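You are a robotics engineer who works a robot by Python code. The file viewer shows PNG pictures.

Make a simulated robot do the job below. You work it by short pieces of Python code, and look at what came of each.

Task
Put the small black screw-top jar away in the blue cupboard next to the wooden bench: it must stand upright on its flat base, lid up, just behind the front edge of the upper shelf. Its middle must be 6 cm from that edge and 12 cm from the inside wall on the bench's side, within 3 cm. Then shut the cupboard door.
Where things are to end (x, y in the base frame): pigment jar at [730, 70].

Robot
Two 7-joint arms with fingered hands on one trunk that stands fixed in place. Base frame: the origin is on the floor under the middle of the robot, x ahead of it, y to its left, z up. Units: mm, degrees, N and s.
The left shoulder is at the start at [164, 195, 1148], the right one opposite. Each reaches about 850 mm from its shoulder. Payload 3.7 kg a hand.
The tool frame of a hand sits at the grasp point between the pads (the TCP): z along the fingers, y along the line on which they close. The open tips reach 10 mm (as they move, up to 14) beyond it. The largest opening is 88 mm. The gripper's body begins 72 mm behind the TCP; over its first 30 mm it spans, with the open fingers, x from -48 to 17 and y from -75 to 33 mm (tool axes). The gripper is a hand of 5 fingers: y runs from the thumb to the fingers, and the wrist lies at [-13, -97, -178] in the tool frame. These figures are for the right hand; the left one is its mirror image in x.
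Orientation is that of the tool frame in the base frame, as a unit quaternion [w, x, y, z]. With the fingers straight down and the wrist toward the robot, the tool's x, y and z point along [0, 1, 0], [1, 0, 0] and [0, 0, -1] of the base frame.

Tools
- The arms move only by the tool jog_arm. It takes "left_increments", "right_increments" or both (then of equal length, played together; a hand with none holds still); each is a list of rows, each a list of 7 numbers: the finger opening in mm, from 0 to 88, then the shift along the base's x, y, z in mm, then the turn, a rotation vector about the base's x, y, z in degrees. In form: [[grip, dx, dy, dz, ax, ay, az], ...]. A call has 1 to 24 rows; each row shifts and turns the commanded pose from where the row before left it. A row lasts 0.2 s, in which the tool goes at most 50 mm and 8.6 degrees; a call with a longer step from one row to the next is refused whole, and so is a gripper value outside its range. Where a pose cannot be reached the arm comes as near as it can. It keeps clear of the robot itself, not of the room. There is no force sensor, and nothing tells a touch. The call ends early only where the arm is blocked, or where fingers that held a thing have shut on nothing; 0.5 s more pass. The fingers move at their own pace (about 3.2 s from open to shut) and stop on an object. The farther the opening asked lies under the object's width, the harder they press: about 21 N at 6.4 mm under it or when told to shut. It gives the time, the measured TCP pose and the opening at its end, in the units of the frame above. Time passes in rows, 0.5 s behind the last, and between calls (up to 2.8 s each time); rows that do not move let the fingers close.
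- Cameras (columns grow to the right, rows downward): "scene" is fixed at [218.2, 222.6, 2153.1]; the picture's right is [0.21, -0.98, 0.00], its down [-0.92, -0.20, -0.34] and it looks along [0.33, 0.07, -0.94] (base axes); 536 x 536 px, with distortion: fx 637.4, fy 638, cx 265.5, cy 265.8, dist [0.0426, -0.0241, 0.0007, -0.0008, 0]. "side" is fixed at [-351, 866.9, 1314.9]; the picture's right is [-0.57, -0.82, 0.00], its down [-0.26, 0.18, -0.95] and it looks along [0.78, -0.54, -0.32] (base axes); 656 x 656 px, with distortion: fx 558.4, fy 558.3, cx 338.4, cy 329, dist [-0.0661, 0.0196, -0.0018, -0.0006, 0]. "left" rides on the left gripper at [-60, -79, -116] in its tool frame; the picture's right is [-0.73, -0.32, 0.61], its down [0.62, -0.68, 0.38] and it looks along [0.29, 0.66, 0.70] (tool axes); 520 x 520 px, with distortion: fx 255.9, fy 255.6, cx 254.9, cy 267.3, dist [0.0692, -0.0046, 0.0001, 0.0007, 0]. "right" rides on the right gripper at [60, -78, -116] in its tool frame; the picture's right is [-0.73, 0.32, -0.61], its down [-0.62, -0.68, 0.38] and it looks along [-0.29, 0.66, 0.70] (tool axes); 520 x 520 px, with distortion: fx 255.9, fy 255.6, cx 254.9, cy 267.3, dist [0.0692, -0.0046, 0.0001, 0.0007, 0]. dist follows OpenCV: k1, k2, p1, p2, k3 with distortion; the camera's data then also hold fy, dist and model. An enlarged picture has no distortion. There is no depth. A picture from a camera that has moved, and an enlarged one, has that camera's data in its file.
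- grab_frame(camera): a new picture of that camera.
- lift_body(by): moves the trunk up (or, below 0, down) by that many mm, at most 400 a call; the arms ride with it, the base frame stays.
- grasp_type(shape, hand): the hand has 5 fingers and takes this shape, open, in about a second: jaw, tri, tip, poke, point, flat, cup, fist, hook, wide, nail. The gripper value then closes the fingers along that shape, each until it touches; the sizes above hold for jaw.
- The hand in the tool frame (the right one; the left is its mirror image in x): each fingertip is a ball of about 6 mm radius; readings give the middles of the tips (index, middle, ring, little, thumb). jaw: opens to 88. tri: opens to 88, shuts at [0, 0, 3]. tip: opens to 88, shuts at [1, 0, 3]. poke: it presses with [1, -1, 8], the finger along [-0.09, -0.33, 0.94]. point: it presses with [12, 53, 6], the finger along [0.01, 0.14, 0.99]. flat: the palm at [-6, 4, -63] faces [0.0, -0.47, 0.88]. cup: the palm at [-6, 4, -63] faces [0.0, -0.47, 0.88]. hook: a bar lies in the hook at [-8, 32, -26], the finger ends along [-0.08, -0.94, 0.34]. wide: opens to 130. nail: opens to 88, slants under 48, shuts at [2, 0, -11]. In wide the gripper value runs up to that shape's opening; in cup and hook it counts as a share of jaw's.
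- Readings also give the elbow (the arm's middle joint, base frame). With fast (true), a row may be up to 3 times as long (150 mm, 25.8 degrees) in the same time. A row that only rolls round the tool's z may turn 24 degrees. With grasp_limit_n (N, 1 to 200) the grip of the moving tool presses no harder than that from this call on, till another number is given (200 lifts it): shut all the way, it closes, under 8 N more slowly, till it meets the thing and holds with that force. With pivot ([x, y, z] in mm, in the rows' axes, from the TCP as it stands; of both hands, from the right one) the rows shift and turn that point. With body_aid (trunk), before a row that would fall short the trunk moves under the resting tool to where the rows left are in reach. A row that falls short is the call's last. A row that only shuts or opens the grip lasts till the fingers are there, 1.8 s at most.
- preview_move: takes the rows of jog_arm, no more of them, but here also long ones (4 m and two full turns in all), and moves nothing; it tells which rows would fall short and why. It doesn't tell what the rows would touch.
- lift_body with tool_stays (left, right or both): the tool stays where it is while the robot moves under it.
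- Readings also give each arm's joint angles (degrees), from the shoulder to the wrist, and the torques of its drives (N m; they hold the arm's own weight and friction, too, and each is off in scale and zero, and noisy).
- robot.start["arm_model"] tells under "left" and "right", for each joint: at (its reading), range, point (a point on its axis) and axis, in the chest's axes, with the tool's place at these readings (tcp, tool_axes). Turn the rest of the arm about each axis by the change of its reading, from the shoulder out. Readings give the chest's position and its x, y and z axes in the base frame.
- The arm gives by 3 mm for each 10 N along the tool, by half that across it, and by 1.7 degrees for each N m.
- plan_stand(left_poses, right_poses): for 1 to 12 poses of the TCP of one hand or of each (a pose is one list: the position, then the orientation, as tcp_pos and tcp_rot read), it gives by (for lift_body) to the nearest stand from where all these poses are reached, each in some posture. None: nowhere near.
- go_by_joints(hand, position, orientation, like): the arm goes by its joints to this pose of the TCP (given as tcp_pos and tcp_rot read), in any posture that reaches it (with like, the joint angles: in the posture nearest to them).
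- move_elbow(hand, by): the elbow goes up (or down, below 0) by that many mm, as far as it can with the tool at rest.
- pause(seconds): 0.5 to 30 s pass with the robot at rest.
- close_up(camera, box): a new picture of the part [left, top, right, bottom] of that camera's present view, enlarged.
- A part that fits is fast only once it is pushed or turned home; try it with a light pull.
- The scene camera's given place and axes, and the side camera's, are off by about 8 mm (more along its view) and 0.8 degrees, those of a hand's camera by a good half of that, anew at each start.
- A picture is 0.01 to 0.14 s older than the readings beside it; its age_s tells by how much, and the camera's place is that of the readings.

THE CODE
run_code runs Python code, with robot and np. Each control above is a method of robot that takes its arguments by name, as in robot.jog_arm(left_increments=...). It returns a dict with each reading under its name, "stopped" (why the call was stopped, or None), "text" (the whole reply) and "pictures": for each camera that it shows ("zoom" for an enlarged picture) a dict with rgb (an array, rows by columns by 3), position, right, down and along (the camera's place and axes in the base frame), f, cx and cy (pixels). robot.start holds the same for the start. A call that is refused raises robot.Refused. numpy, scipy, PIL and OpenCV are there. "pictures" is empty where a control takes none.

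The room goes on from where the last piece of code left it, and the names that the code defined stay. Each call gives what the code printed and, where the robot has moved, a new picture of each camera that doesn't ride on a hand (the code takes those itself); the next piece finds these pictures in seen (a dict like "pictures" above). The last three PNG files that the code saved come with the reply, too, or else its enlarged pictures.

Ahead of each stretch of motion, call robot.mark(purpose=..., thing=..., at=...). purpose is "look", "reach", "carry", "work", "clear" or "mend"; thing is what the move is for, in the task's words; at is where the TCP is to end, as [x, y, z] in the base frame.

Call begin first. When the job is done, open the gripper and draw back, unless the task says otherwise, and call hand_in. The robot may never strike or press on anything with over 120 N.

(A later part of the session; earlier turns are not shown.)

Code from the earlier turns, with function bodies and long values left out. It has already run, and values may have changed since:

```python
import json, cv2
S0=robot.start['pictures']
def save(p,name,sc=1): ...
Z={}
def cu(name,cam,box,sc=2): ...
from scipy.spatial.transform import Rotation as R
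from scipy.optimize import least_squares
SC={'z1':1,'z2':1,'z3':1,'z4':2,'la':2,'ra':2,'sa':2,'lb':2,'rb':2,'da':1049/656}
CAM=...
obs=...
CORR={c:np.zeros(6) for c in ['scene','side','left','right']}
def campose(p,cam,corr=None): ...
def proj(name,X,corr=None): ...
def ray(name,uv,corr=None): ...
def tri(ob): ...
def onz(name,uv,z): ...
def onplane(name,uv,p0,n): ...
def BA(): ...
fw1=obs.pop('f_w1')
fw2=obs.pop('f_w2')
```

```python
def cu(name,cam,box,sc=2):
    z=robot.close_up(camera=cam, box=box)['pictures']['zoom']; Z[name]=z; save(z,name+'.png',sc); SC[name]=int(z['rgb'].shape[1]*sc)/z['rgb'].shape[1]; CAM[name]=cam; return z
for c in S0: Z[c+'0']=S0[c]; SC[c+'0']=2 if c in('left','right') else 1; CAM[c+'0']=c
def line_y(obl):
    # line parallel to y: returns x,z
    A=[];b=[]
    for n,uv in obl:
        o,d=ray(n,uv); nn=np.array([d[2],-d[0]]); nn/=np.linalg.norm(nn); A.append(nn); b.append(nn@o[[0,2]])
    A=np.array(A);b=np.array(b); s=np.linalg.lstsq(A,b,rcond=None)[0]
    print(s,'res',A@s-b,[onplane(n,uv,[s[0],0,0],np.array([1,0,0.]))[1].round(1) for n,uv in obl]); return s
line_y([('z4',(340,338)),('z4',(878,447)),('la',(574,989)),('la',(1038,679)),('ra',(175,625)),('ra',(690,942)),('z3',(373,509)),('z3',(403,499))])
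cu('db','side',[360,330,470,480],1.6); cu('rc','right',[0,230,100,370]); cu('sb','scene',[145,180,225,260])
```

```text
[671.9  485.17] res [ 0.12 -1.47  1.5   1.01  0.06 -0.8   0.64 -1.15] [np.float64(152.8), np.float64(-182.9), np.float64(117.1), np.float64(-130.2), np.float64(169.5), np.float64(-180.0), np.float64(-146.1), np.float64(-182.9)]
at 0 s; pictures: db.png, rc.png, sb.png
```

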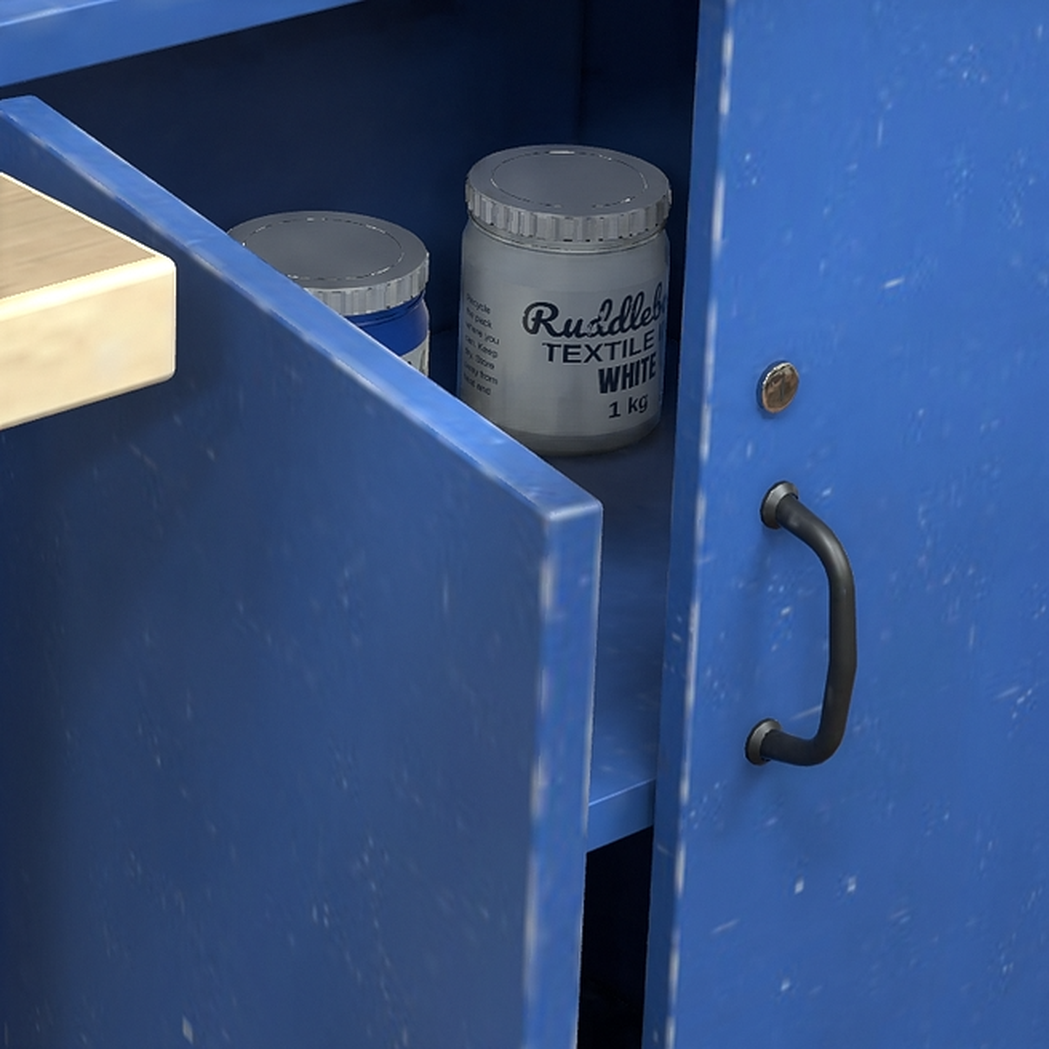

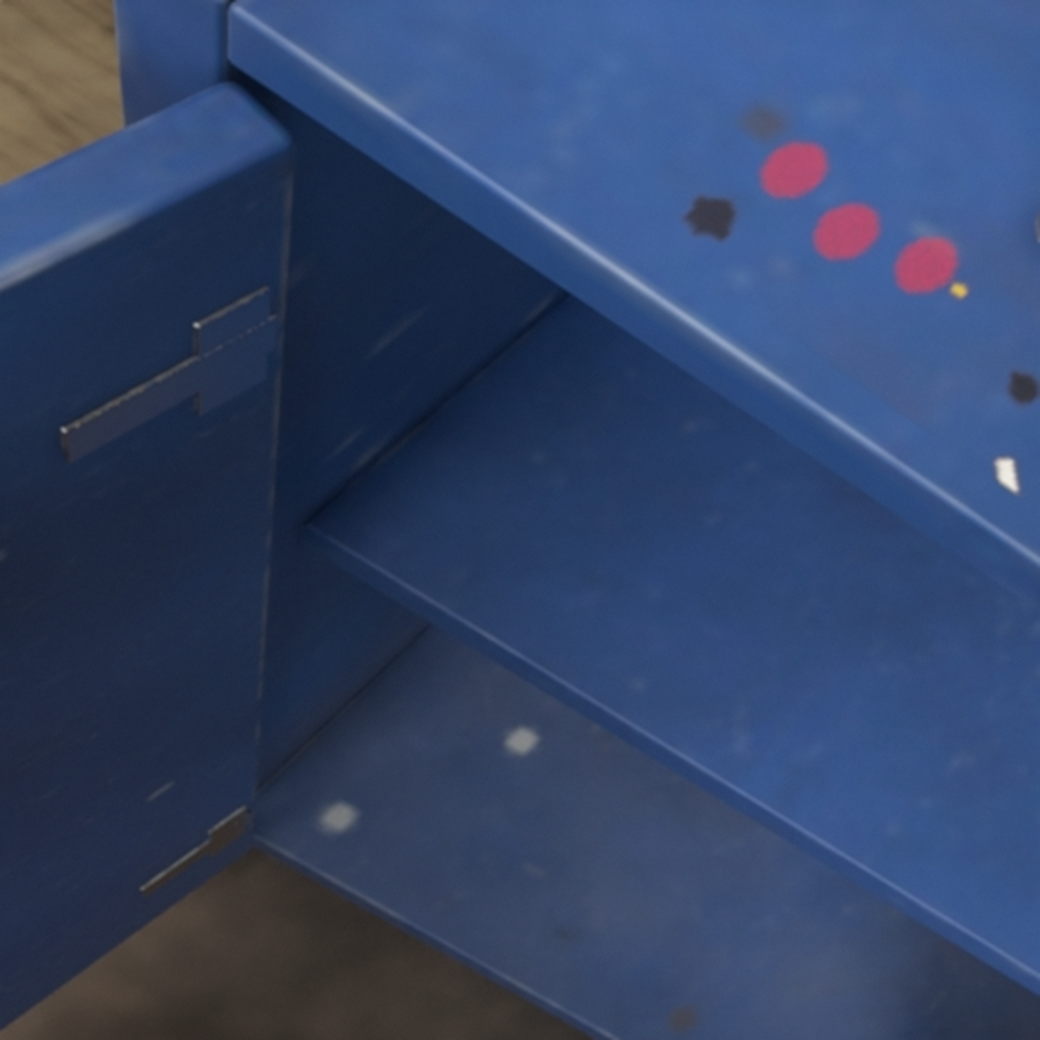

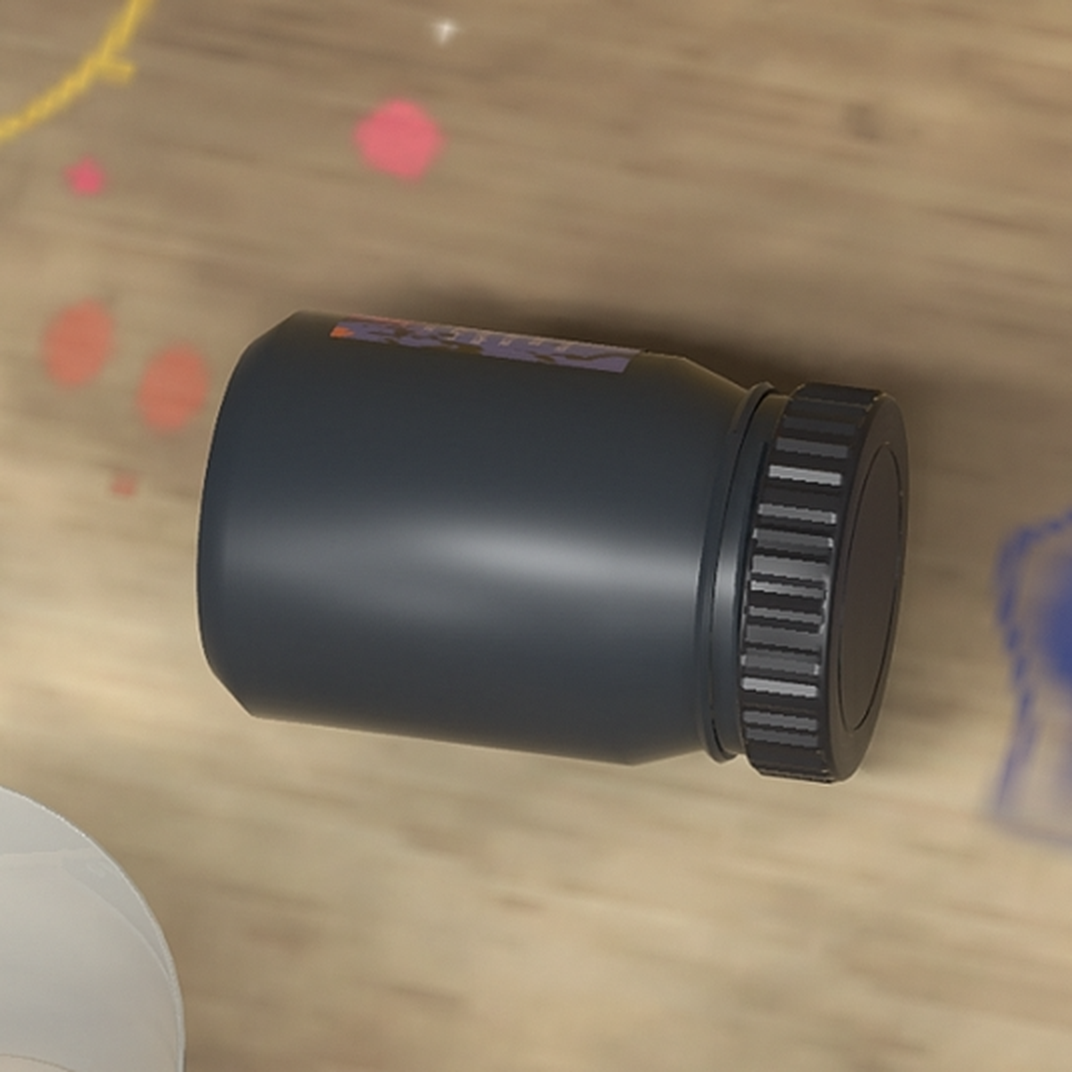

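```python
print('shelf corner',onz('rc',(309,524),485), onz('rc',(563,294),485))
# jar
zc=936.5
a1,a2,b1,b2=[onz('sb',u,zc) for u in[(302,311),(683,358),(252,716),(630,764)]]
print(a1,a2,b1,b2)
ax=(a2+b2-a1-b1);ax/=np.linalg.norm(ax);print('axis',ax,np.degrees(np.arctan2(ax[1],ax[0])))
mid=(a1+a2+b1+b2)/4
for u in[(302,311),(683,358),(252,716),(630,764),(870,388),(820,782)]:
    o,d=ray('sb',u); n=np.cross(d,ax);n/=np.linalg.norm(n); print('r',abs((mid-o)@n))
lidc=onz('sb',(869,586),zc); print('lid centre',lidc,'body mid',mid,(lidc-mid)@ax,((a1+b1)/2-mid)@ax, ((onz('sb',(250,345),zc)+onz('sb',(210,670),zc))/2-mid)@ax)
print('lid tri',tri({'sb':(869,586),'lb':(112,685)}))
# door
print('door free top outer',tri({'z4':(92,868),'db':(546,514)}), 'inner',tri({'z4':(127,877),'db':(602,503)}))
print('door hinge top outer',tri({'z4':(350,187),'la':(324,747),'ra':(112,335),'da':(780,549)}),'inner',tri({'z4':(383,197),'la':(368,719),'ra':(151,371),'da':(812,543)}))
print('right door edge',onplane('db',(728,50),[643,0,0],np.array([1.,0,0])),onplane('db',(680,880),[643,0,0],np.array([1.,0,0])),onplane('ra',(945,895),[643,0,0],np.array([1.,0,0])))
print('lock',tri({'z4':(1018,440),'db':(780,386),'ra':(819,989)}))
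print('rhandle',tri({'z4':(996,463),'db':(778,505),'ra':(788,1003)}),tri({'z4':(939,501),'db':(762,741),'ra':(720,1015)}))
print('white jar front bottom',onz('db',(570,455),485))
print('bench corner',onz('lb',(900,930),905))
print('cup bottom',onz('z2',(260,455),905),onz('z1',(40,368),905), 'cup top', tri({'z2':(235,238),'z1':(18,318)}), onz('z1',(103,310),995),onz('z1',(20,241),995))
print('tray',[onz('scene0',u,950) for u in[(139,152),(230,163),(238,108),(151,99)]])
print('spray',onz('scene0',(283,150),905))
cu('dc','side',[320,380,540,656],1.6); cu('dd','side',[420,100,656,656],1.6)
```

```text
shelf corner [673.33 177.62 485.  ] [790.6  179.84 485.  ]
[746.27 548.92 936.5 ] [750.29 488.64 936.5 ] [678.22 539.06 936.5 ] [682.08 480.27 936.5 ]
axis [ 0.07 -1.    0.  ] -86.21500251843582
r 31.215150235802444
r 31.24758253557835
r 31.85834965039933
r 31.892132603684644
r 30.207110794714822
r 30.97084178343204
lid centre [718.34 451.27 936.5 ] body mid [714.22 514.22 936.5 ] 63.086346987898274 -29.830093132167654 -37.232839417057285
lid tri [720.98 453.6  928.88]
door free top outer [303.91 237.49 877.6 ] inner [302.52 220.71 876.66]
door hinge top outer [639.94 177.67 877.66] inner [637.71 161.67 877.93]
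right door edge [ 643.   -172.25  824.03] [ 643.   -172.02  457.56] [ 643.   -172.52  872.15]
lock [ 638.68 -209.18  674.03]
rhandle [ 638.8  -214.27  619.52] [ 638.82 -213.76  510.94]
white jar front bottom [ 931.89 -377.69  485.  ]
bench corner [446.43 251.18 905.  ]
cup bottom [589.55 567.24 905.  ] [595.02 570.11 905.  ] cup top [595.11 566.36 988.42] [606.63 520.61 995.  ] [636.63 575.51 995.  ]
tray [array([844.67, 635.  , 950.  ]), array([857.85, 439.26, 950.  ]), array([994.01, 451.9 , 950.  ]), array([977.97, 644.34, 950.  ])]
spray [937.14 339.3  905.  ]
at 0 s; pictures: dc.png, dd.png
```

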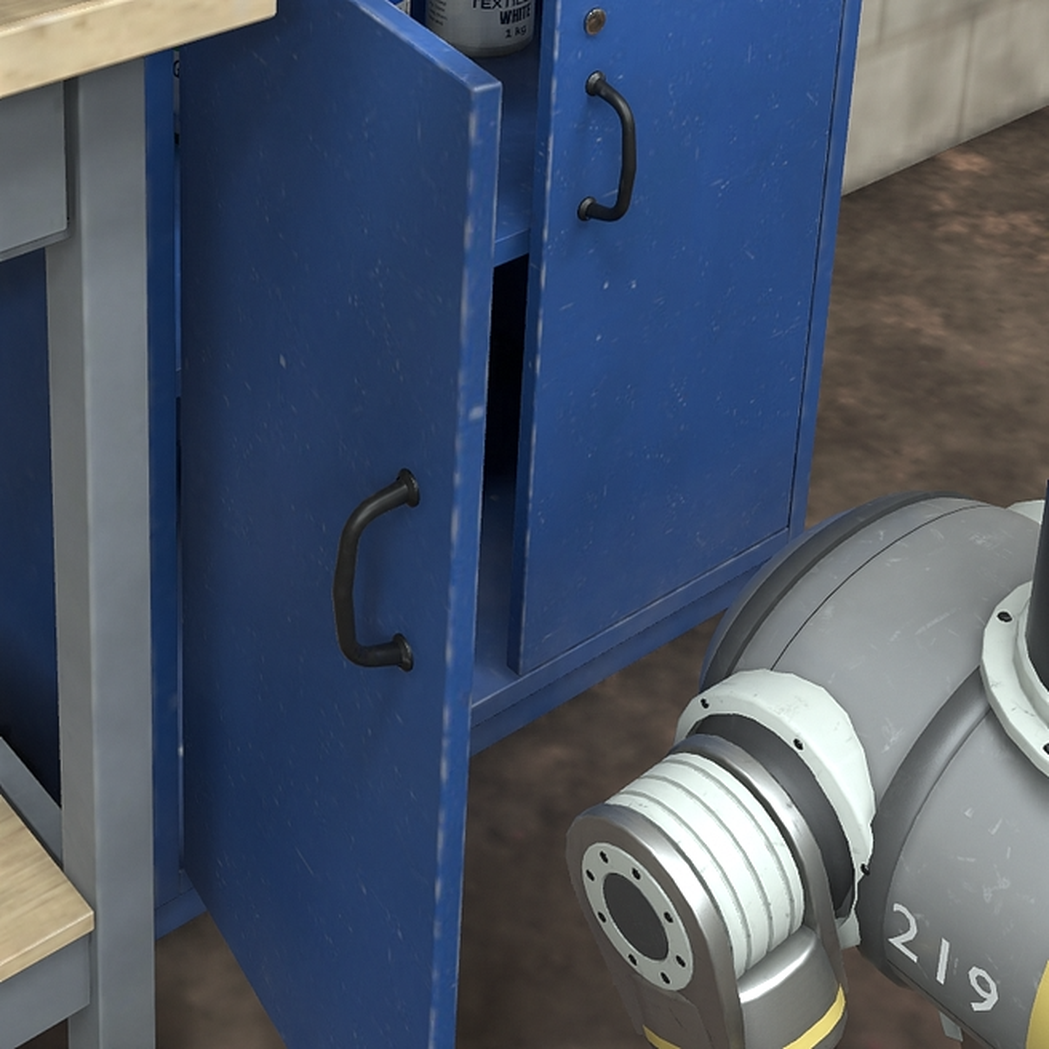

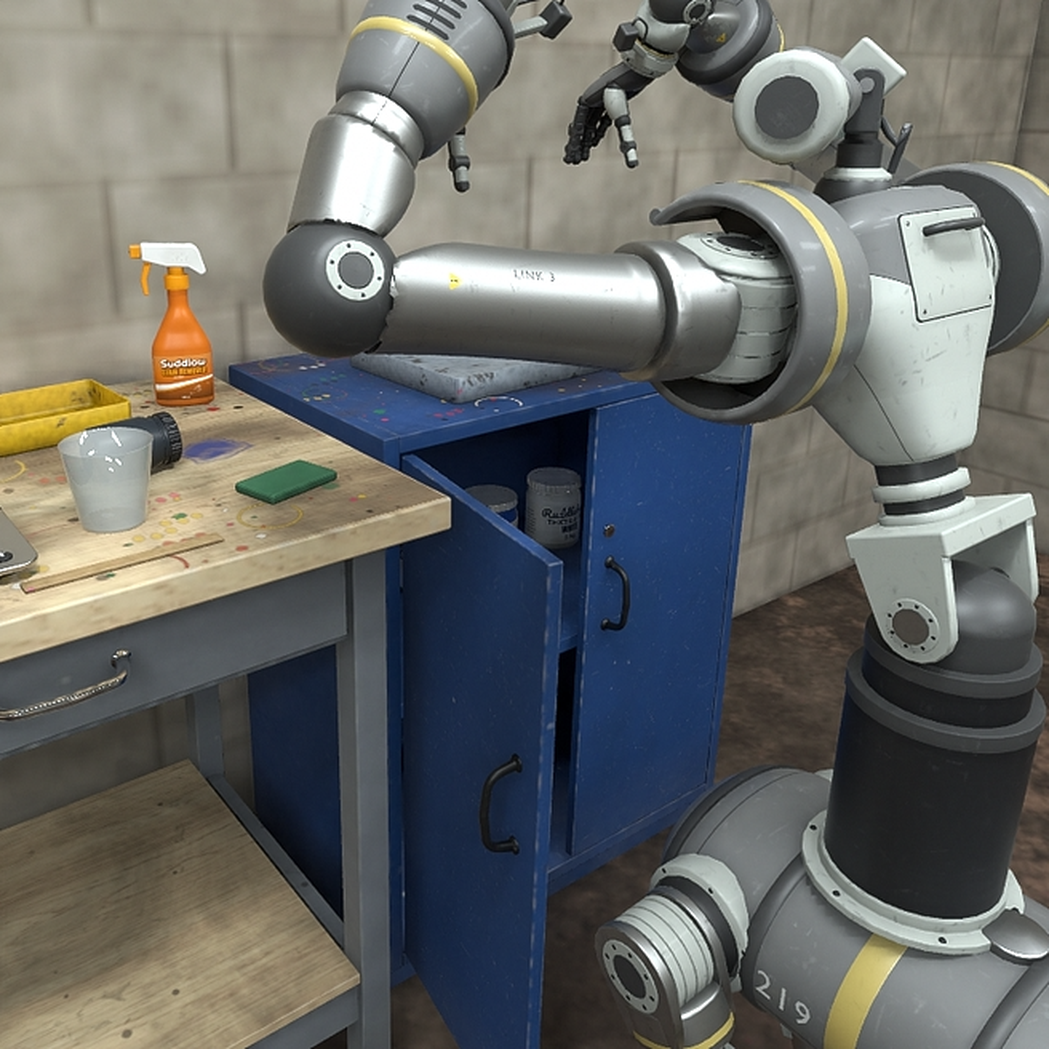

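```python
AM=robot.start['arm_model']
def fk(hand,q,chest):
    m=AM[hand]; cp,cM=chest
    Rm=np.eye(3); t=np.zeros(3); pts=[]; axs=[]
    for i in range(7):
        p=np.array(m['point'][i]); a=np.array(m['axis'][i]); a=a/np.linalg.norm(a)
        pts.append(cp+cM@(Rm@p+t)); axs.append(cM@Rm@a)
        Ri=R.from_rotvec(a*np.radians(q[i]-m['at'][i])).as_matrix()
        t=t+Rm@(p-Ri@p); Rm=Rm@Ri
    T=R.from_matrix(np.array(m['tool_axes']).T).as_matrix()
    return cp+cM@(Rm@np.array(m['tcp'])+t), cM@Rm@T, np.array(pts), np.array(axs)
def chest_of(r): return np.array(r['chest position']), R.from_matrix(np.array(r['chest axes']).T).as_matrix()
def q2R(q): return R.from_quat([q[1],q[2],q[3],q[0]])
def R2q(r): x,y,z,w=r.as_quat(); return [float(w),float(x),float(y),float(z)]
last=robot.start
ch0=chest_of(last)
p,M,pts,_=fk('left',last['left_joint angles'],ch0); print(p,M,pts,sep='\n')
jar_mid=mid.copy(); jar_ax=ax.copy()
def pickR(t):
    t=np.radians(t); z=-jar_ax*np.sin(t)+np.array([0,0,-1.])*np.cos(t); x=-jar_ax*np.cos(t)+np.array([0,0,1.])*np.sin(t)
    return R.from_matrix(np.array([x,np.cross(z,x),z]).T)
def placeR(t,psi):
    t=np.radians(t); z=np.array([np.cos(t),0,-np.sin(t)]); x=np.array([-np.sin(t),0,-np.cos(t)])
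    return R.from_euler('z',psi,degrees=True)*R.from_matrix(np.array([x,np.cross(z,x),z]).T)
def row(g,p0,r0,p1,r1): return [float(g)]+[float(v) for v in np.array(p1)-np.array(p0)]+[float(v) for v in np.degrees((r1*r0.inv()).as_rotvec())]
p0=np.array(last['left_tcp_pos']); r0=q2R(last['left_tcp_rot'])
pg=np.array([715,508,931.])
pv=robot.preview_move(left_increments=[row(88,p0,r0,pg,pickR(40))]); print({k:v for k,v in pv.items()})
for psi in(10,0,-20,-40):
    print(psi,robot.plan_stand(left_poses=[[731,63,528]+R2q(placeR(40,psi))])['text'], robot.plan_stand(left_poses=[list(pg)+R2q(pickR(40)),[731,63,528]+R2q(placeR(40,psi))])['text'])
print('waist',onplane('dd',(910,627),[0,75,0],np.array([0,1.,0])))
```

```text
[ 406.87  314.26 1239.27]
[[-0.  1. -0.]
 [ 1.  0. -0.]
 [-0. -0. -1.]]
[[ 163.49  125.31 1148.27]
 [ 163.46  195.31 1148.27]
 [ 181.25  293.5  1152.1 ]
 [ 234.75  519.28 1188.15]
 [ 266.92  472.03 1273.59]
 [ 310.24  326.7  1417.21]
 [ 343.27  326.73 1373.24]]
{'stopped': None, 'text': 'every row is in reach\nleft fingertips at the last pose, as now bent (base frame): [[765.0, 510.0, 927.0], [765.0, 522.0, 935.0], [764.0, 530.0, 946.0], [762.0, 530.0, 967.0], [666.0, 507.0, 931.0]]', 'every row is in reach': '', 'left fingertips at the last pose, as now bent (base frame)': [[765.0, 510.0, 927.0], [765.0, 522.0, 935.0], [764.0, 530.0, 946.0], [762.0, 530.0, 967.0], [666.0, 507.0, 931.0]], 'pictures': {}}
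10 by: None by: None
0 by: None by: None
-20 by: None by: None
-40 by: None by: None
waist [ 30.64  75.   881.49]
at 0 s; pictures: scene, side
```

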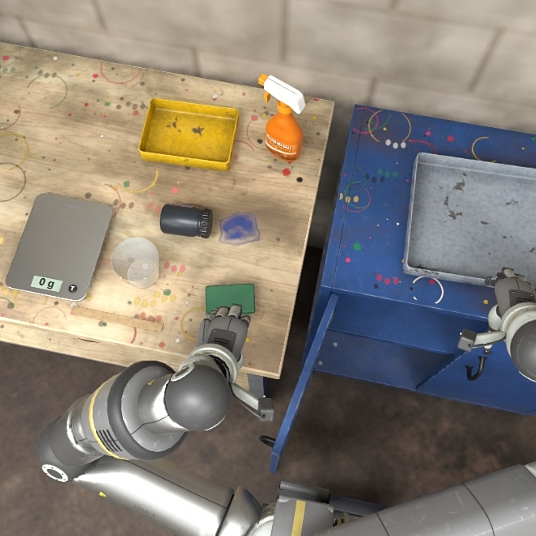

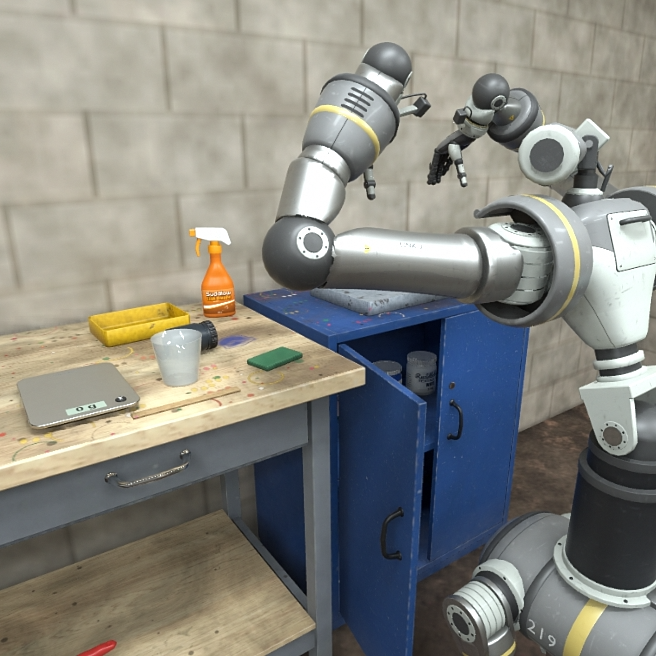

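```python
import time
MIR=np.diag([1,-1,1.])
def mirrorR(r): # left pose -> right pose mirrored in base y
    return R.from_matrix(MIR@r.as_matrix()@np.diag([-1,1,1.]))
t0=time.time()
for t in(25,40,55,70):
    print('L',t,[(psi,robot.plan_stand(left_poses=[[731,63,535]+R2q(placeR(t,psi))])['by']) for psi in(-80,-60,-45,-30,0)])
    print('R',t,[(psi,robot.plan_stand(right_poses=[[731,63,535]+R2q(mirrorR(placeR(t,psi)))])['by']) for psi in(-80,-60,-45,-30,0)])
print(time.time()-t0)
```

```text
L 25 [(-80, None), (-60, None), (-45, None), (-30, None), (0, None)]
R 25 [(-80, -100.0), (-60, -100.0), (-45, -100.0), (-30, -100.0), (0, None)]
L 40 [(-80, None), (-60, None), (-45, None), (-30, None), (0, None)]
R 40 [(-80, -100.0), (-60, -100.0), (-45, None), (-30, -100.0), (0, None)]
L 55 [(-80, None), (-60, None), (-45, None), (-30, None), (0, None)]
R 55 [(-80, -100.0), (-60, -100.0), (-45, -100.0), (-30, -100.0), (0, None)]
L 70 [(-80, None), (-60, None), (-45, None), (-30, None), (0, None)]
R 70 [(-80, -100.0), (-60, -100.0), (-45, -100.0), (-30, -100.0), (0, None)]
6.6284871101379395
at 0 s; pictures: scene, side
```

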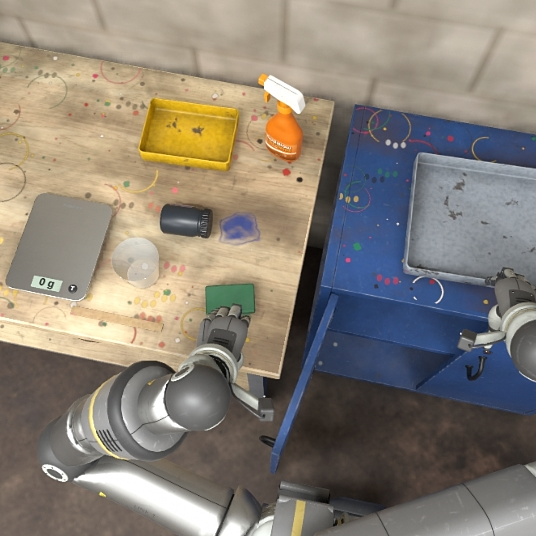

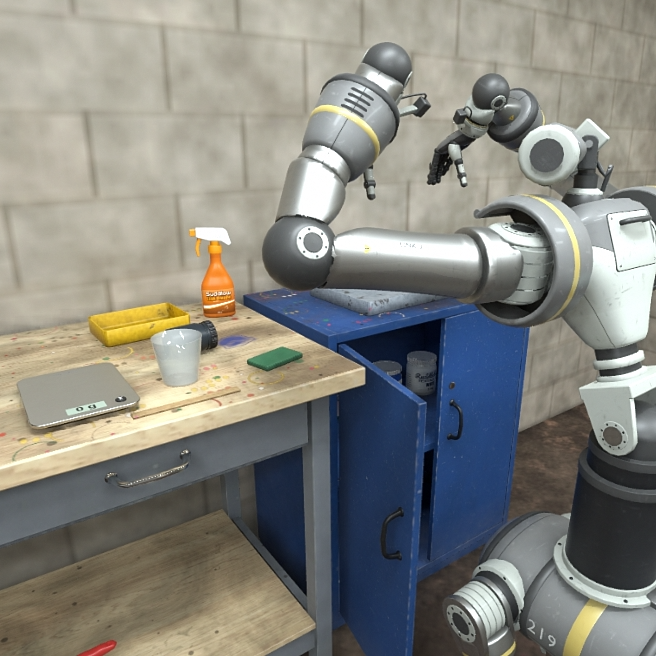

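```python
pw=np.array([520,0,950.])
for t,psi in[(40,-20),(55,-40),(40,0)]:
    pv=robot.preview_move(left_increments=[row(88,p0,r0,pg,pickR(t)),row(88,pg,pickR(t),pw,placeR(t,psi)),row(88,pw,placeR(t,psi),[731,63,535],placeR(t,psi))]); print(pv['text'])
for t in(40,):
    print('R mirrored',t,[(psi,robot.plan_stand(right_poses=[[731,-63,535]+R2q(mirrorR(placeR(t,psi)))])['by']) for psi in(-60,-45,-30,0)])
    for P in([731,0,535],[731,-60,535],[600,0,535],[600,0,650],[731,63,650],[550,0,750]):
        print('L',P,[(psi,robot.plan_stand(left_poses=[P+R2q(placeR(t,psi))])['by']) for psi in(-60,-45,-30,0)])
```

```text
left hand would fall short: row 2, 3 (row 2: joint 6, 7 at its end (1 is at the shoulder); short by 96.0 mm and 19.0 degrees; the last pose is in reach with the trunk moved by -50.0 mm; with body_aid the robot looks for a place from which the rows are in reach)
left fingertips at the last pose, as now bent (base frame): [[753.0, 109.0, 538.0], [745.0, 113.0, 527.0], [735.0, 117.0, 518.0], [715.0, 122.0, 518.0], [715.0, 17.0, 535.0]]
left hand would fall short: row 3 (row 3: the arm is stretched; short by 3.0 mm and 0.0 degrees; the last pose is in reach with the trunk moved by -50.0 mm; with body_aid the robot looks for a place from which the rows are in reach)
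left fingertips at the last pose, as now bent (base frame): [[767.0, 99.0, 537.0], [759.0, 106.0, 528.0], [749.0, 115.0, 522.0], [733.0, 126.0, 528.0], [700.0, 26.0, 535.0]]
left hand would fall short: row 2, 3 (row 2: joint 6, 7 at its end (1 is at the shoulder); short by 153.0 mm and 33.0 degrees; the last pose is in reach with the trunk moved by -50.0 mm; with body_aid the robot looks for a place from which the rows are in reach)
left fingertips at the last pose, as now bent (base frame): [[736.0, 114.0, 538.0], [728.0, 115.0, 527.0], [717.0, 115.0, 518.0], [696.0, 113.0, 518.0], [732.0, 15.0, 535.0]]
R mirrored 40 [(-60, -100.0), (-45, -100.0), (-30, -100.0), (0, -100.0)]
L [731, 0, 535] [(-60, None), (-45, None), (-30, None), (0, None)]
L [731, -60, 535] [(-60, None), (-45, None), (-30, None), (0, None)]
L [600, 0, 535] [(-60, 0.0), (-45, 0.0), (-30, 0.0), (0, None)]
L [600, 0, 650] [(-60, 0.0), (-45, 0.0), (-30, 0.0), (0, 0.0)]
L [731, 63, 650] [(-60, 0.0), (-45, 0.0), (-30, 0.0), (0, None)]
L [550, 0, 750] [(-60, 0.0), (-45, 0.0), (-30, 0.0), (0, 0.0)]
at 0 s; pictures: scene, side
```

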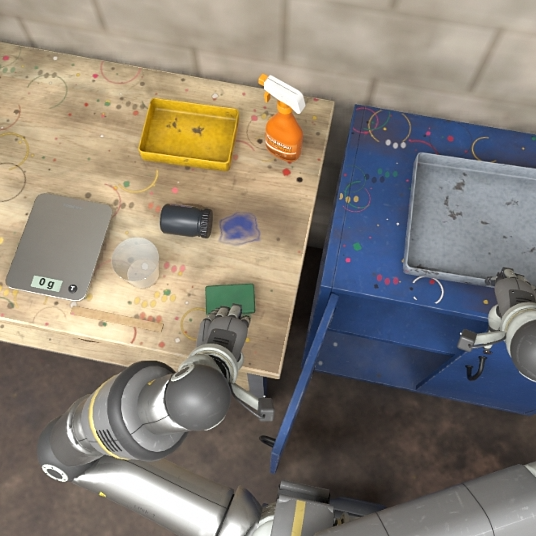

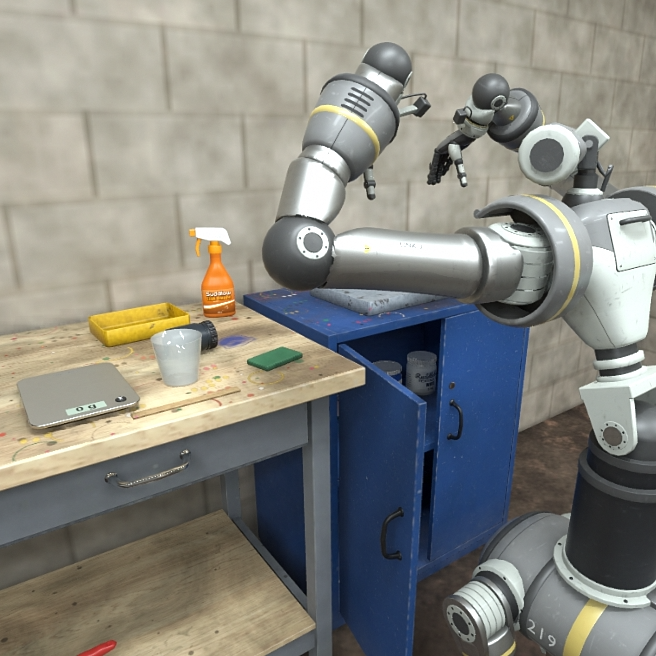

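```python
import datetime,re
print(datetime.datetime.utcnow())
wv=np.array([13,-97,-178.]); 
def aligned(d):
    d=np.array(d,float);d/=np.linalg.norm(d)
    rb=placeR(30,-30); a=rb.apply(-wv); a/=np.linalg.norm(a)
    v=np.cross(a,d); return R.from_rotvec(v/np.linalg.norm(v)*np.arccos(a@d))*rb
Sh=np.array([163.5,195.3,1148.3])
for d in([1,0,-.1],[.6,0,-.8]):
    d=np.array(d)/np.linalg.norm(d); out=[]
    for L in range(840,1050,12):
        tx=robot.preview_move(left_increments=[row(88,p0,r0,Sh+d*L,aligned(d))])['text']
        m=re.search(r'moved by (-?[\d.]+)',tx); s=re.search(r'short by ([\d.]+)',tx)
        out.append((L,m and m.group(1),s and s.group(1)))
    print(d,out)
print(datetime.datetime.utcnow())
```

```text
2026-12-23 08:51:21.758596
[ 1.   0.  -0.1] [(840, None, None), (852, '-50.0', '6.0'), (864, '-50.0', '19.0'), (876, '-50.0', '32.0'), (888, '-50.0', '45.0'), (900, None, '57.0'), (912, None, '71.0'), (924, None, '84.0'), (936, None, '97.0'), (948, None, '110.0'), (960, None, '123.0'), (972, None, '137.0'), (984, None, '150.0'), (996, None, '163.0'), (1008, None, '177.0'), (1020, None, '190.0'), (1032, None, '204.0'), (1044, None, '218.0')]
[ 0.6  0.  -0.8] [(840, None, '672.0'), (852, '-50.0', '681.0'), (864, '-50.0', '690.0'), (876, '-50.0', '699.0'), (888, '-50.0', '705.0'), (900, '-50.0', '715.0'), (912, '-50.0', '724.0'), (924, None, '733.0'), (936, None, '739.0'), (948, None, '749.0'), (960, None, '758.0'), (972, None, '767.0'), (984, None, '773.0'), (996, None, '771.0'), (1008, None, '780.0'), (1020, None, '182.0'), (1032, None, '195.0'), (1044, None, '209.0')]
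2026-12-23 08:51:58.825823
at 0 s; pictures: scene, side
```

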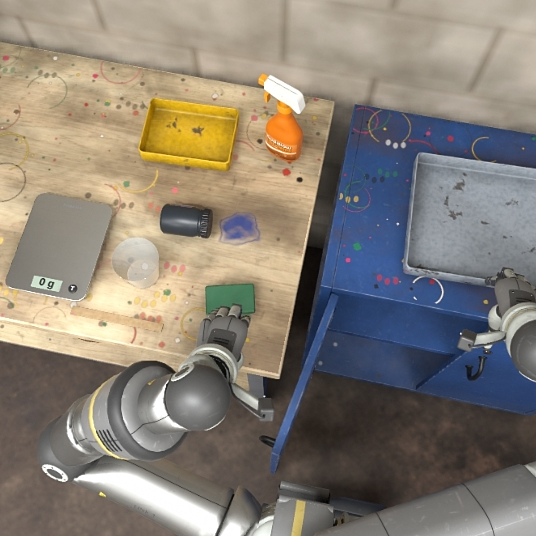

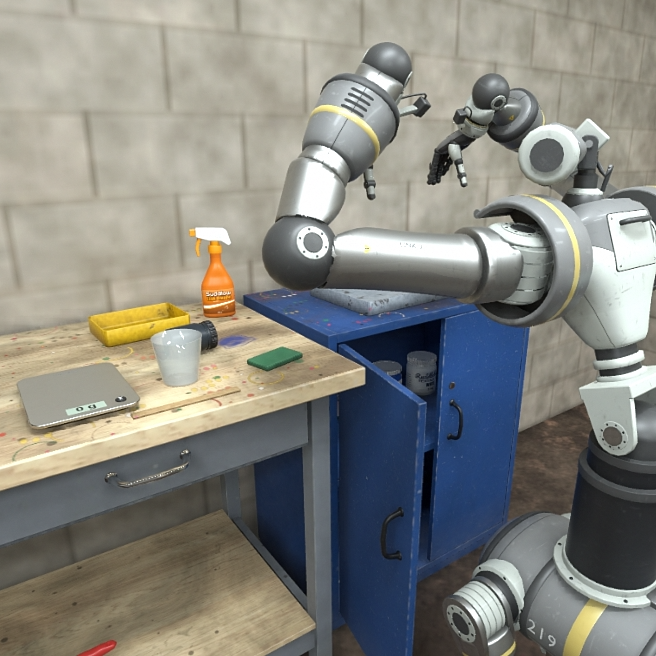

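```python
def chest_by(by):
    th=np.radians(22.73-by*0.2); return np.array([145.1-by*0.88,0.3,1156+by]),R.from_rotvec([0,th,0]).as_matrix()
def sdbox(P,lo,hi):
    lo=np.array(lo,float);hi=np.array(hi,float); q=np.abs(P-(lo+hi)/2)-(hi-lo)/2
    return np.linalg.norm(np.maximum(q,0),axis=-1)+np.minimum(q.max(-1),0)
def sdcyl(P,c,r,z0,z1):
    q=np.stack([np.linalg.norm(P[...,:2]-np.array(c),axis=-1)-r,np.abs(P[...,2]-(z0+z1)/2)-(z1-z0)/2],-1)
    return np.linalg.norm(np.maximum(q,0),axis=-1)+np.minimum(q.max(-1),0)
HINGE=np.array([643.,176.5,0])
def door_axes(a):
    a=np.radians(a); return np.array([-np.sin(a),-np.cos(a),0]),np.array([-np.cos(a),np.sin(a),0]) # along, outward normal
def env(P,door=100.1):
    u,n=door_axes(door); Q=np.stack([(P-HINGE)@u,(P-HINGE)@n,P[...,2]],-1)
    return {'bench':np.minimum(sdbox(P,[443,248,862],[1090,1600,905]),sdbox(P,[475,280,0],[1090,1600,865])),
     'ctop':sdbox(P,[643,-548,881],[1087,202,905]),'wall':sdbox(P,[643,179,0],[1087,202,905]),
     'rdoor':np.minimum(sdbox(P,[640,-548,0],[662,-172,905]),sdbox(P,[595,-225,500],[643,-203,630])),
     'shelf':sdbox(P,[672,-525,465],[1087,180,485]),'gtray':sdbox(P,[700,-420,905],[990,30,960]),
     'door':sdbox(Q,[0,-18,70],[347,0,878]),'dhandle':sdbox(Q,[295,0,500],[317,45,630]),'cup':sdcyl(P,(593,567),48,905,992),'ytray':sdbox(P,[842,435,905],[995,650,955]),
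     'spray':sdcyl(P,(937,340),55,905,1140),'pad':sdbox(P,[535,315,905],[625,430,922])}
def handpts(hand,w=88):
    h=w/2+6; L=[]
    for x,z in[(-5,2),(9,3),(23,0),(36,-16)]:
        L+=[(x,h,z,7),(x,h+2,z-20,9),(x,(h+30)/2+2,z-42,10),(x,22,-68,13)]
    L+=[(0,-h,1,7),(0,-(h*2+40)/3,-25,10),(0,-(h+80)/3,-55,12),(0,-38,-90,20),(25,-5,-92,23),(0,0,-90,20),(22,-38,-112,27),(13,-62,-132,34),(-60,-79,-116,27),(-35,-75,-130,16)]
    L=np.array(L,float)
    if hand=='right': L[:,0]*=-1
    return L
def spheres(hand,q,chest,w=88,jar=None):
    p,M,pts,_=fk(hand,q,chest); S,E,W=pts[1],pts[3],pts[5]
    C=[S+(pts[0]-S)*.3];r=[98];nm=['sh']
    for s,rr in[(.25,56),(.4,53),(.55,50),(.7,47),(.85,44),(1,47)]: C.append(S+(E-S)*s);r.append(rr);nm.append('up%.2f'%s)
    for s,rr in[(.15,45),(.3,45),(.45,52),(.6,64),(.72,64),(.85,48),(1,38)]: C.append(E+(W-E)*s);r.append(rr);nm.append('fo%.2f'%s)
    H=handpts(hand,w)
    for i,h in enumerate(H): C.append(p+M@h[:3]);r.append(h[3]);nm.append('h%d'%i)
    if jar is not None:
        for j in jar: C.append(p+M@j[:3]); r.append(j[3]); nm.append('jar')
    return np.array(C),np.array(r),nm
def clear(hand,q,chest,w=88,jar=None,door=100.1,skip=(),only=None):
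    C,r,nm=spheres(hand,q,chest,w,jar); best=(1e9,)
    for k,d in env(C,door).items():
        d=d-r
        for i in np.argsort(d):
            if any(k==a and nm[i].startswith(b) for a,b in skip): continue
            if only and not nm[i].startswith(only): continue
            if d[i]<best[0]: best=(round(float(d[i]),1),k,nm[i])
            break
    return best
def jac(hand,q,chest):
    p,M,pts,axs=fk(hand,q,chest); return p,M,pts,axs,np.vstack([np.cross(axs,p-pts).T/1000,axs.T])
def swivel(pts,hand='left'):
    S,E,W=pts[1],pts[3],pts[5]; d=(W-S)/np.linalg.norm(W-S); o=np.cross([0,0,1],d);o/=np.linalg.norm(o); up=np.cross(d,o)
    if hand=='right': o=-o
    return float(np.degrees(np.arctan2((E-S)@up,(E-S)@o)))
def ik(hand,q,chest,pt,rt,sw=None,it=60):
    q=np.array(q,float); lim=np.array(AM[hand]['range'])
    for _ in range(it):
        p,M,pts,axs,J=jac(hand,q,chest)
        e=np.concatenate([(np.array(pt)-p)/1000,(rt*R.from_matrix(M).inv()).as_rotvec()])
        if sw is not None:
            s0=swivel(pts,hand); g=np.zeros(7)
            for i in range(4):
                pp=pts.copy(); pp[i+1:]+=np.cross(axs[i],pts[i+1:]-pts[i])*1e-4; g[i]=np.radians(swivel(pp,hand)-s0)/1e-4
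            J=np.vstack([J,g*.2]); e=np.append(e,.2*np.radians((sw-s0+180)%360-180))
        if np.linalg.norm(e)<1e-4: break
        free=np.ones(7,bool)
        for _ in range(3):
            Jf=J*free; dq=np.degrees(Jf.T@np.linalg.solve(Jf@Jf.T+1e-4*np.eye(len(e)),e))
            bad=((q<=lim[:,0]+1e-6)&(dq<0))|((q>=lim[:,1]-1e-6)&(dq>0))
            if not bad.any(): break
            free&=~bad
        dq*=min(1,12/max(1e-9,np.abs(dq).max())); q=np.clip(q+dq,lim[:,0],lim[:,1])
    return q,np.linalg.norm(e)
from scipy.spatial.transform import Slerp
def follow(hand,q,chest,poses,n=4):
    out=[]; p,M,_,_=fk(hand,q,chest); r=R.from_matrix(M)
    for pt,rt in poses:
        for s in np.linspace(0,1,n+1)[1:]:
            q,e=ik(hand,q,chest,p+(np.array(pt)-p)*s,R.from_rotvec((rt*r.inv()).as_rotvec()*s)*r,it=15)
        p,r=np.array(pt,float),rt; out.append((q,e))
    return out
q0=np.array(last['left_joint angles'])
for t in(35,45,55):
    qg,e=follow('left',q0,ch0,[(pg,pickR(t))],30)[-1]; print('pick',t,qg,e,swivel(fk('left',qg,ch0)[2]),clear('left',qg,ch0,skip=[('bench','h')]))
    for by in(-30,-50,-70):
        ch=chest_by(by)
        for psi in(-30,-15,0):
            s=''
            for sw in(0,30,45,60,75):
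                q,e=ik('left',[80,0,-110,40,100,-30,50],ch,[731,63,528],placeR(t,psi),sw)
                s+=' | %d: '%sw+('x' if e>1e-3 else 'j2 %.0f j4 %.0f j6 %.0f c %.0f'%(q[1],q[3],q[5],clear('left',q,ch,only=('up','fo','sh'))[0]))
            print(t,by,psi,s)
```

```text
pick 35 [ 89.82  64.12 -68.86  85.02  34.99 -67.5   20.52] 1.835067833977806e-06 -6.620108094709994 (39.9, 'cup', 'h16')
35 -30 -30  | 0: x | 30: x | 45: x | 60: x | 75: x
35 -30 -15  | 0: x | 30: x | 45: x | 60: x | 75: x
35 -30 0  | 0: x | 30: x | 45: x | 60: x | 75: x
35 -50 -30  | 0: x | 30: x | 45: x | 60: x | 75: x
35 -50 -15  | 0: x | 30: x | 45: x | 60: x | 75: x
35 -50 0  | 0: x | 30: x | 45: x | 60: x | 75: x
35 -70 -30  | 0: x | 30: x | 45: x | 60: x | 75: x
35 -70 -15  | 0: x | 30: x | 45: x | 60: x | 75: x
35 -70 0  | 0: x | 30: x | 45: x | 60: x | 75: x
pick 45 [ 89.42  62.33 -71.32  86.72  24.93 -71.84  21.69] 1.8706563681691337e-06 -5.389458639613225 (25.3, 'pad', 'h24')
45 -30 -30  | 0: x | 30: x | 45: x | 60: x | 75: x
45 -30 -15  | 0: x | 30: x | 45: x | 60: x | 75: x
45 -30 0  | 0: x | 30: x | 45: x | 60: x | 75: x
45 -50 -30  | 0: x | 30: x | 45: x | 60: x | 75: x
45 -50 -15  | 0: x | 30: x | 45: x | 60: x | 75: x
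45 -50 0  | 0: x | 30: x | 45: x | 60: x | 75: x
45 -70 -30  | 0: x | 30: x | 45: x | 60: x | 75: x
45 -70 -15  | 0: x | 30: x | 45: x | 60: x | 75: x
45 -70 0  | 0: x | 30: x | 45: x | 60: x | 75: x
pick 55 [ 89.06  60.37 -74.39  87.36  15.47 -75.95  22.04] 2.113119511765191e-06 -3.787824792105028 (5.9, 'pad', 'h24')
55 -30 -30  | 0: j2 4 j4 41 j6 -54 c -39 | 30: x | 45: x | 60: x | 75: x
55 -30 -15  | 0: j2 -7 j4 24 j6 -57 c 25 | 30: x | 45: x | 60: x | 75: x
55 -30 0  | 0: x | 30: x | 45: x | 60: x | 75: x
55 -50 -30  | 0: j2 10 j4 55 j6 -62 c -52 | 30: x | 45: x | 60: x | 75: x
55 -50 -15  | 0: x | 30: x | 45: x | 60: x | 75: x
55 -50 0  | 0: x | 30: x | 45: x | 60: x | 75: x
55 -70 -30  | 0: j2 14 j4 66 j6 -68 c -47 | 30: x | 45: x | 60: x | 75: x
55 -70 -15  | 0: x | 30: x | 45: x | 60: x | 75: x
55 -70 0  | 0: x | 30: x | 45: x | 60: x | 75: x
at 0 s; pictures: none, as the robot has not moved
```

```python
def rot(a,deg): 
    a=np.asarray(a,float); t=np.radians(deg); K=np.array([[0,-a[2],a[1]],[a[2],0,-a[0]],[-a[1],a[0],0]]); return np.eye(3)+np.sin(t)*K+(1-np.cos(t))*K@K
I0=(np.zeros(3),np.eye(3))
for h in('left','right'):
    print(h,*fk(h,np.zeros(7),I0),sep='\n')
```

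```text
left
[  -9.64  182.44 -840.22]
[[ 0.   0.8 -0.6]
 [ 1.  -0.   0. ]
 [ 0.  -0.6 -0.8]]
[[  20.    125.      0.  ]
 [  20.    195.      0.  ]
 [  20.03  194.96  -99.87]
 [  50.    195.01 -332.76]
 [  19.94  195.   -431.06]
 [  19.97  194.99 -639.92]
 [  20.    194.97 -694.91]]
[[ 0. -1.  0.]
 [ 1.  0.  0.]
 [-0. -0.  1.]
 [-0. -1. -0.]
 [-0. -0.  1.]
 [-0. -1. -0.]
 [-0. -0.  1.]]
right
[  -9.54 -182.47 -840.27]
[[ 0.   0.8 -0.6]
 [ 1.  -0.   0. ]
 [ 0.  -0.6 -0.8]]
[[  20.   -125.      0.  ]
 [  20.   -195.      0.  ]
 [  20.   -195.03  -99.89]
 [  50.04 -194.99 -332.76]
 [  20.01 -195.04 -431.11]
 [  20.08 -195.09 -639.97]
 [  20.09 -195.04 -694.96]]
[[ 0. -1.  0.]
 [-1.  0. -0.]
 [ 0.  0. -1.]
 [-0. -1. -0.]
 [ 0.  0. -1.]
 [-0. -1.  0.]
 [ 0.  0. -1.]]
at 0 s; pictures: none, as the robot has not moved
```

```python
T0=fk('left',np.zeros(7),I0); TOOL0=T0[1]; WV=TOOL0.T@(T0[2][5]-T0[0]); print(WV)
UA=np.array([30,0,-332.8]); FA=np.array([-30,0,-307.2]); LU,LF=np.linalg.norm(UA),np.linalg.norm(FA)
LIM=np.array(AM['left']['range'])
def aik(chest,p,r,sw,sgn=-1):
    cp,cM=chest; M=r.as_matrix(); W=np.array(p)+M@WV; S=cp+cM@np.array([20,195,0]); D=np.linalg.norm(W-S)
    if D>640.5 or D<150: return None
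    d=(W-S)/D; o=np.cross([0,0,1],d);o/=np.linalg.norm(o); up=np.cross(d,o)
    a=(LU**2-LF**2+D*D)/(2*D); hh=np.sqrt(LU**2-a*a); E=S+d*a+hh*(o*np.cos(np.radians(sw))+up*np.sin(np.radians(sw)))
    q4=np.degrees(np.arccos((D*D-LU**2-LF**2)/(2*LU*LF))+np.arctan(30/332.8)+np.arctan(30/307.2))
    R4=rot([0,-1,0],q4); f=R4@FA
    def fr(a,b):
        x=a/np.linalg.norm(a); z=np.cross(a,b); z/=np.linalg.norm(z); return np.array([x,np.cross(z,x),z]).T
    R3=cM.T@fr(E-S,W-E)@fr(UA,f).T
    e=R.from_matrix(R3).as_euler('YXZ',degrees=True)
    w=R.from_matrix((R3@R4).T@cM.T@M@TOOL0.T).as_euler('ZYZ',degrees=True)
    q5,q6,q7=w[0],-w[1],w[2]
    if sgn>0: q5,q6,q7=(q5+360)%360-180,-q6,(q7+360)%360-180
    return np.array([-e[0],e[1],e[2],q4,q5,q6,q7])
def okq(q,m=0): return q is not None and np.all(q>=LIM[:,0]+m) and np.all(q<=LIM[:,1]-m)
print(aik(ch0,p0,r0,swivel(fk('left',q0,ch0)[2])),q0)
for t in(35,45,55):
    for by in(-30,-50,-70):
        ch=chest_by(by)
        for psi in(-30,-15,0):
            s=''
            for sw in(0,20,40,55):
                q=aik(ch,[731,63,528],placeR(t,psi),sw)
                s+=' | %d: '%sw+('x' if q is None else '%s %s c %.0f'%('' if okq(q) else 'LIM',q[1:].round().astype(int),clear('left',q,ch,only=('up','fo','sh'))[0]))
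            print(t,by,psi,s)
```

```text
[  12.59  -96.87 -177.79]
[ 124.68   79.24  -36.37  128.64  105.33 -115.17   50.79] [ 124.8   79.5  -36.6  128.4  105.3 -115.2   50.3]
35 -30 -30  | 0:  [   3 -107   34  -23  -51 -161] c -28 | 20:  [   0 -126   34   -8  -53 -153] c -21 | 40:  [  -4 -145   34    6  -53 -146] c -7 | 55: LIM [  -7 -159   34   17  -52 -140] c 8
35 -30 -15  | 0: x | 20: x | 40: x | 55: x
35 -30 0  | 0: x | 20: x | 40: x | 55: x
35 -50 -30  | 0:  [  10 -108   51  -20  -60 -165] c -51 | 20:  [   6 -127   51   -7  -62 -155] c -50 | 40:  [   0 -145   51    6  -62 -145] c -31 | 55: LIM [  -5 -159   51   16  -61 -137] c -6
35 -50 -15  | 0:  [   1 -111   41   -6  -69 -161] c -23 | 20:  [  -3 -130   41   10  -69 -154] c -12 | 40: LIM [  -8 -148   41   26  -66 -146] c 8 | 55: LIM [ -12 -162   41   38  -63 -141] c 28
35 -50 0  | 0: x | 20: x | 40: x | 55: x
35 -70 -30  | 0:  [  15 -109   63  -18  -67 -167] c -51 | 20:  [  10 -128   63   -6  -69 -155] c -45 | 40:  [   3 -146   63    7  -69 -144] c -36 | 55: LIM [  -4 -159   63   16  -67 -135] c -11
35 -70 -15  | 0:  [   6 -112   55   -5  -77 -162] c -52 | 20:  [   2 -130   55   11  -76 -152] c -43 | 40: LIM [  -5 -148   55   26  -73 -143] c -12 | 55: LIM [ -11 -161   55   37  -70 -136] c 18
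35 -70 0  | 0:  [  -4 -113   41    9  -82 -158] c -2 | 20:  [  -7 -132   41   26  -80 -151] c 11 | 40: LIM [ -13 -150   41   44  -76 -145] c 32 | 55: LIM [ -17 -163   41   56  -71 -142] c 51
45 -30 -30  | 0: LIM [   5 -106   40   -9  -52 -177] c -42 | 20:  [   2 -125   40    4  -53 -168] c -29 | 40:  [  -3 -144   40   18  -51 -159] c -5 | 55: LIM [  -7 -158   40   27  -49 -153] c 14
45 -30 -15  | 0: LIM [  -7 -109   23    4  -57 -174] c 26 | 20:  [  -9 -128   23   21  -56 -170] c 30 | 40: LIM [ -12 -148   23   38  -54 -165] c 38 | 55: LIM [ -14 -162   23   51  -51 -162] c 46
45 -30 0  | 0: x | 20: x | 40: x | 55: x
45 -50 -30  | 0: LIM [  11 -107   55   -8  -61 -179] c -52 | 20:  [   7 -126   55    5  -61 -168] c -44 | 40:  [   0 -145   55   17  -59 -157] c -22 | 55: LIM [  -5 -158   55   26  -56 -149] c 1
45 -50 -15  | 0: LIM [   2 -110   46    4  -69 -173] c -34 | 20:  [  -1 -128   46   20  -67 -165] c -21 | 40:  [  -7 -147   46   35  -64 -157] c 6 | 55: LIM [ -12 -160   46   46  -60 -152] c 31
45 -50 0  | 0:  [ -10 -111   24   17  -70 -171] c 38 | 20:  [ -12 -130   24   35  -68 -167] c 44 | 40: LIM [ -15 -149   24   53  -65 -164] c 54 | 55: LIM [ -18 -164   24   67  -62 -162] c 62
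45 -70 -30  | 0: LIM [  15 -108   66   -6  -67 -179] c -52 | 20:  [  10 -127   66    5  -67 -167] c -43 | 40:  [   3 -145   66   17  -65 -155] c -36 | 55: LIM [  -4 -158   66   25  -62 -146] c -8
45 -70 -15  | 0: LIM [   7 -111   59    5  -77 -173] c -45 | 20:  [   3 -129   59   20  -74 -163] c -45 | 40:  [  -4 -146   59   34  -70 -153] c -7 | 55: LIM [ -11 -159   59   45  -65 -147] c 25
45 -70 0  | 0:  [  -2 -111   46   17  -82 -168] c -16 | 20:  [  -5 -130   46   34  -78 -161] c -2 | 40: LIM [ -11 -148   46   51  -73 -154] c 23 | 55: LIM [ -16 -161   46   63  -68 -151] c 47
55 -30 -30  | 0:  [   4 -106   41    4  -54  168] c -39 | 20: LIM [   1 -125   41   18  -52  176] c -18 | 40: LIM [  -4 -144   41   31  -49 -175] c 4 | 55: LIM [  -8 -158   41   41  -46 -169] c 20
55 -30 -15  | 0:  [  -7 -108   24   16  -57  171] c 25 | 20: LIM [  -9 -127   24   33  -56  176] c 30 | 40: LIM [ -12 -146   24   50  -53  180] c 40 | 55: LIM [ -14 -161   24   63  -50 -178] c 49
55 -30 0  | 0: x | 20: x | 40: x | 55: x
55 -50 -30  | 0:  [  10 -107   55    5  -62  168] c -52 | 20: LIM [   6 -126   55   17  -60  179] c -40 | 40:  [   0 -144   55   29  -56 -170] c -16 | 55: LIM [  -6 -157   55   38  -52 -163] c 9
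55 -50 -15  | 0: LIM [   2 -108   46   15  -69  174] c -34 | 20: LIM [  -1 -127   46   30  -66 -178] c -17 | 40:  [  -7 -145   46   45  -61 -170] c 13 | 55: LIM [ -12 -159   46   57  -56 -166] c 38
55 -50 0  | 0: LIM [ -10 -109   25   26  -70  177] c 35 | 20: LIM [ -12 -128   25   44  -68 -179] c 40 | 40: LIM [ -15 -147   25   62  -64 -176] c 50 | 55: LIM [ -18 -161   25   76  -61 -175] c 60
55 -70 -30  | 0:  [  14 -107   66    5  -68  169] c -47 | 20: LIM [   9 -126   66   17  -66 -179] c -47 | 40:  [   2 -144   66   28  -62 -167] c -29 | 55: LIM [  -5 -157   66   36  -57 -159] c 3
55 -70 -15  | 0: LIM [   7 -109   59   15  -76  176] c -45 | 20: LIM [   3 -127   59   30  -72 -174] c -32 | 40:  [  -4 -145   59   44  -66 -165] c 3 | 55: LIM [ -10 -158   59   54  -61 -160] c 29
55 -70 0  | 0: LIM [  -1 -109   46   26  -81 -178] c -20 | 20:  [  -5 -128   46   42  -76 -171] c -6 | 40:  [ -10 -146   46   59  -70 -166] c 23 | 55: LIM [ -15 -159   46   72  -65 -163] c 48
at 0 s; pictures: none, as the robot has not moved
```

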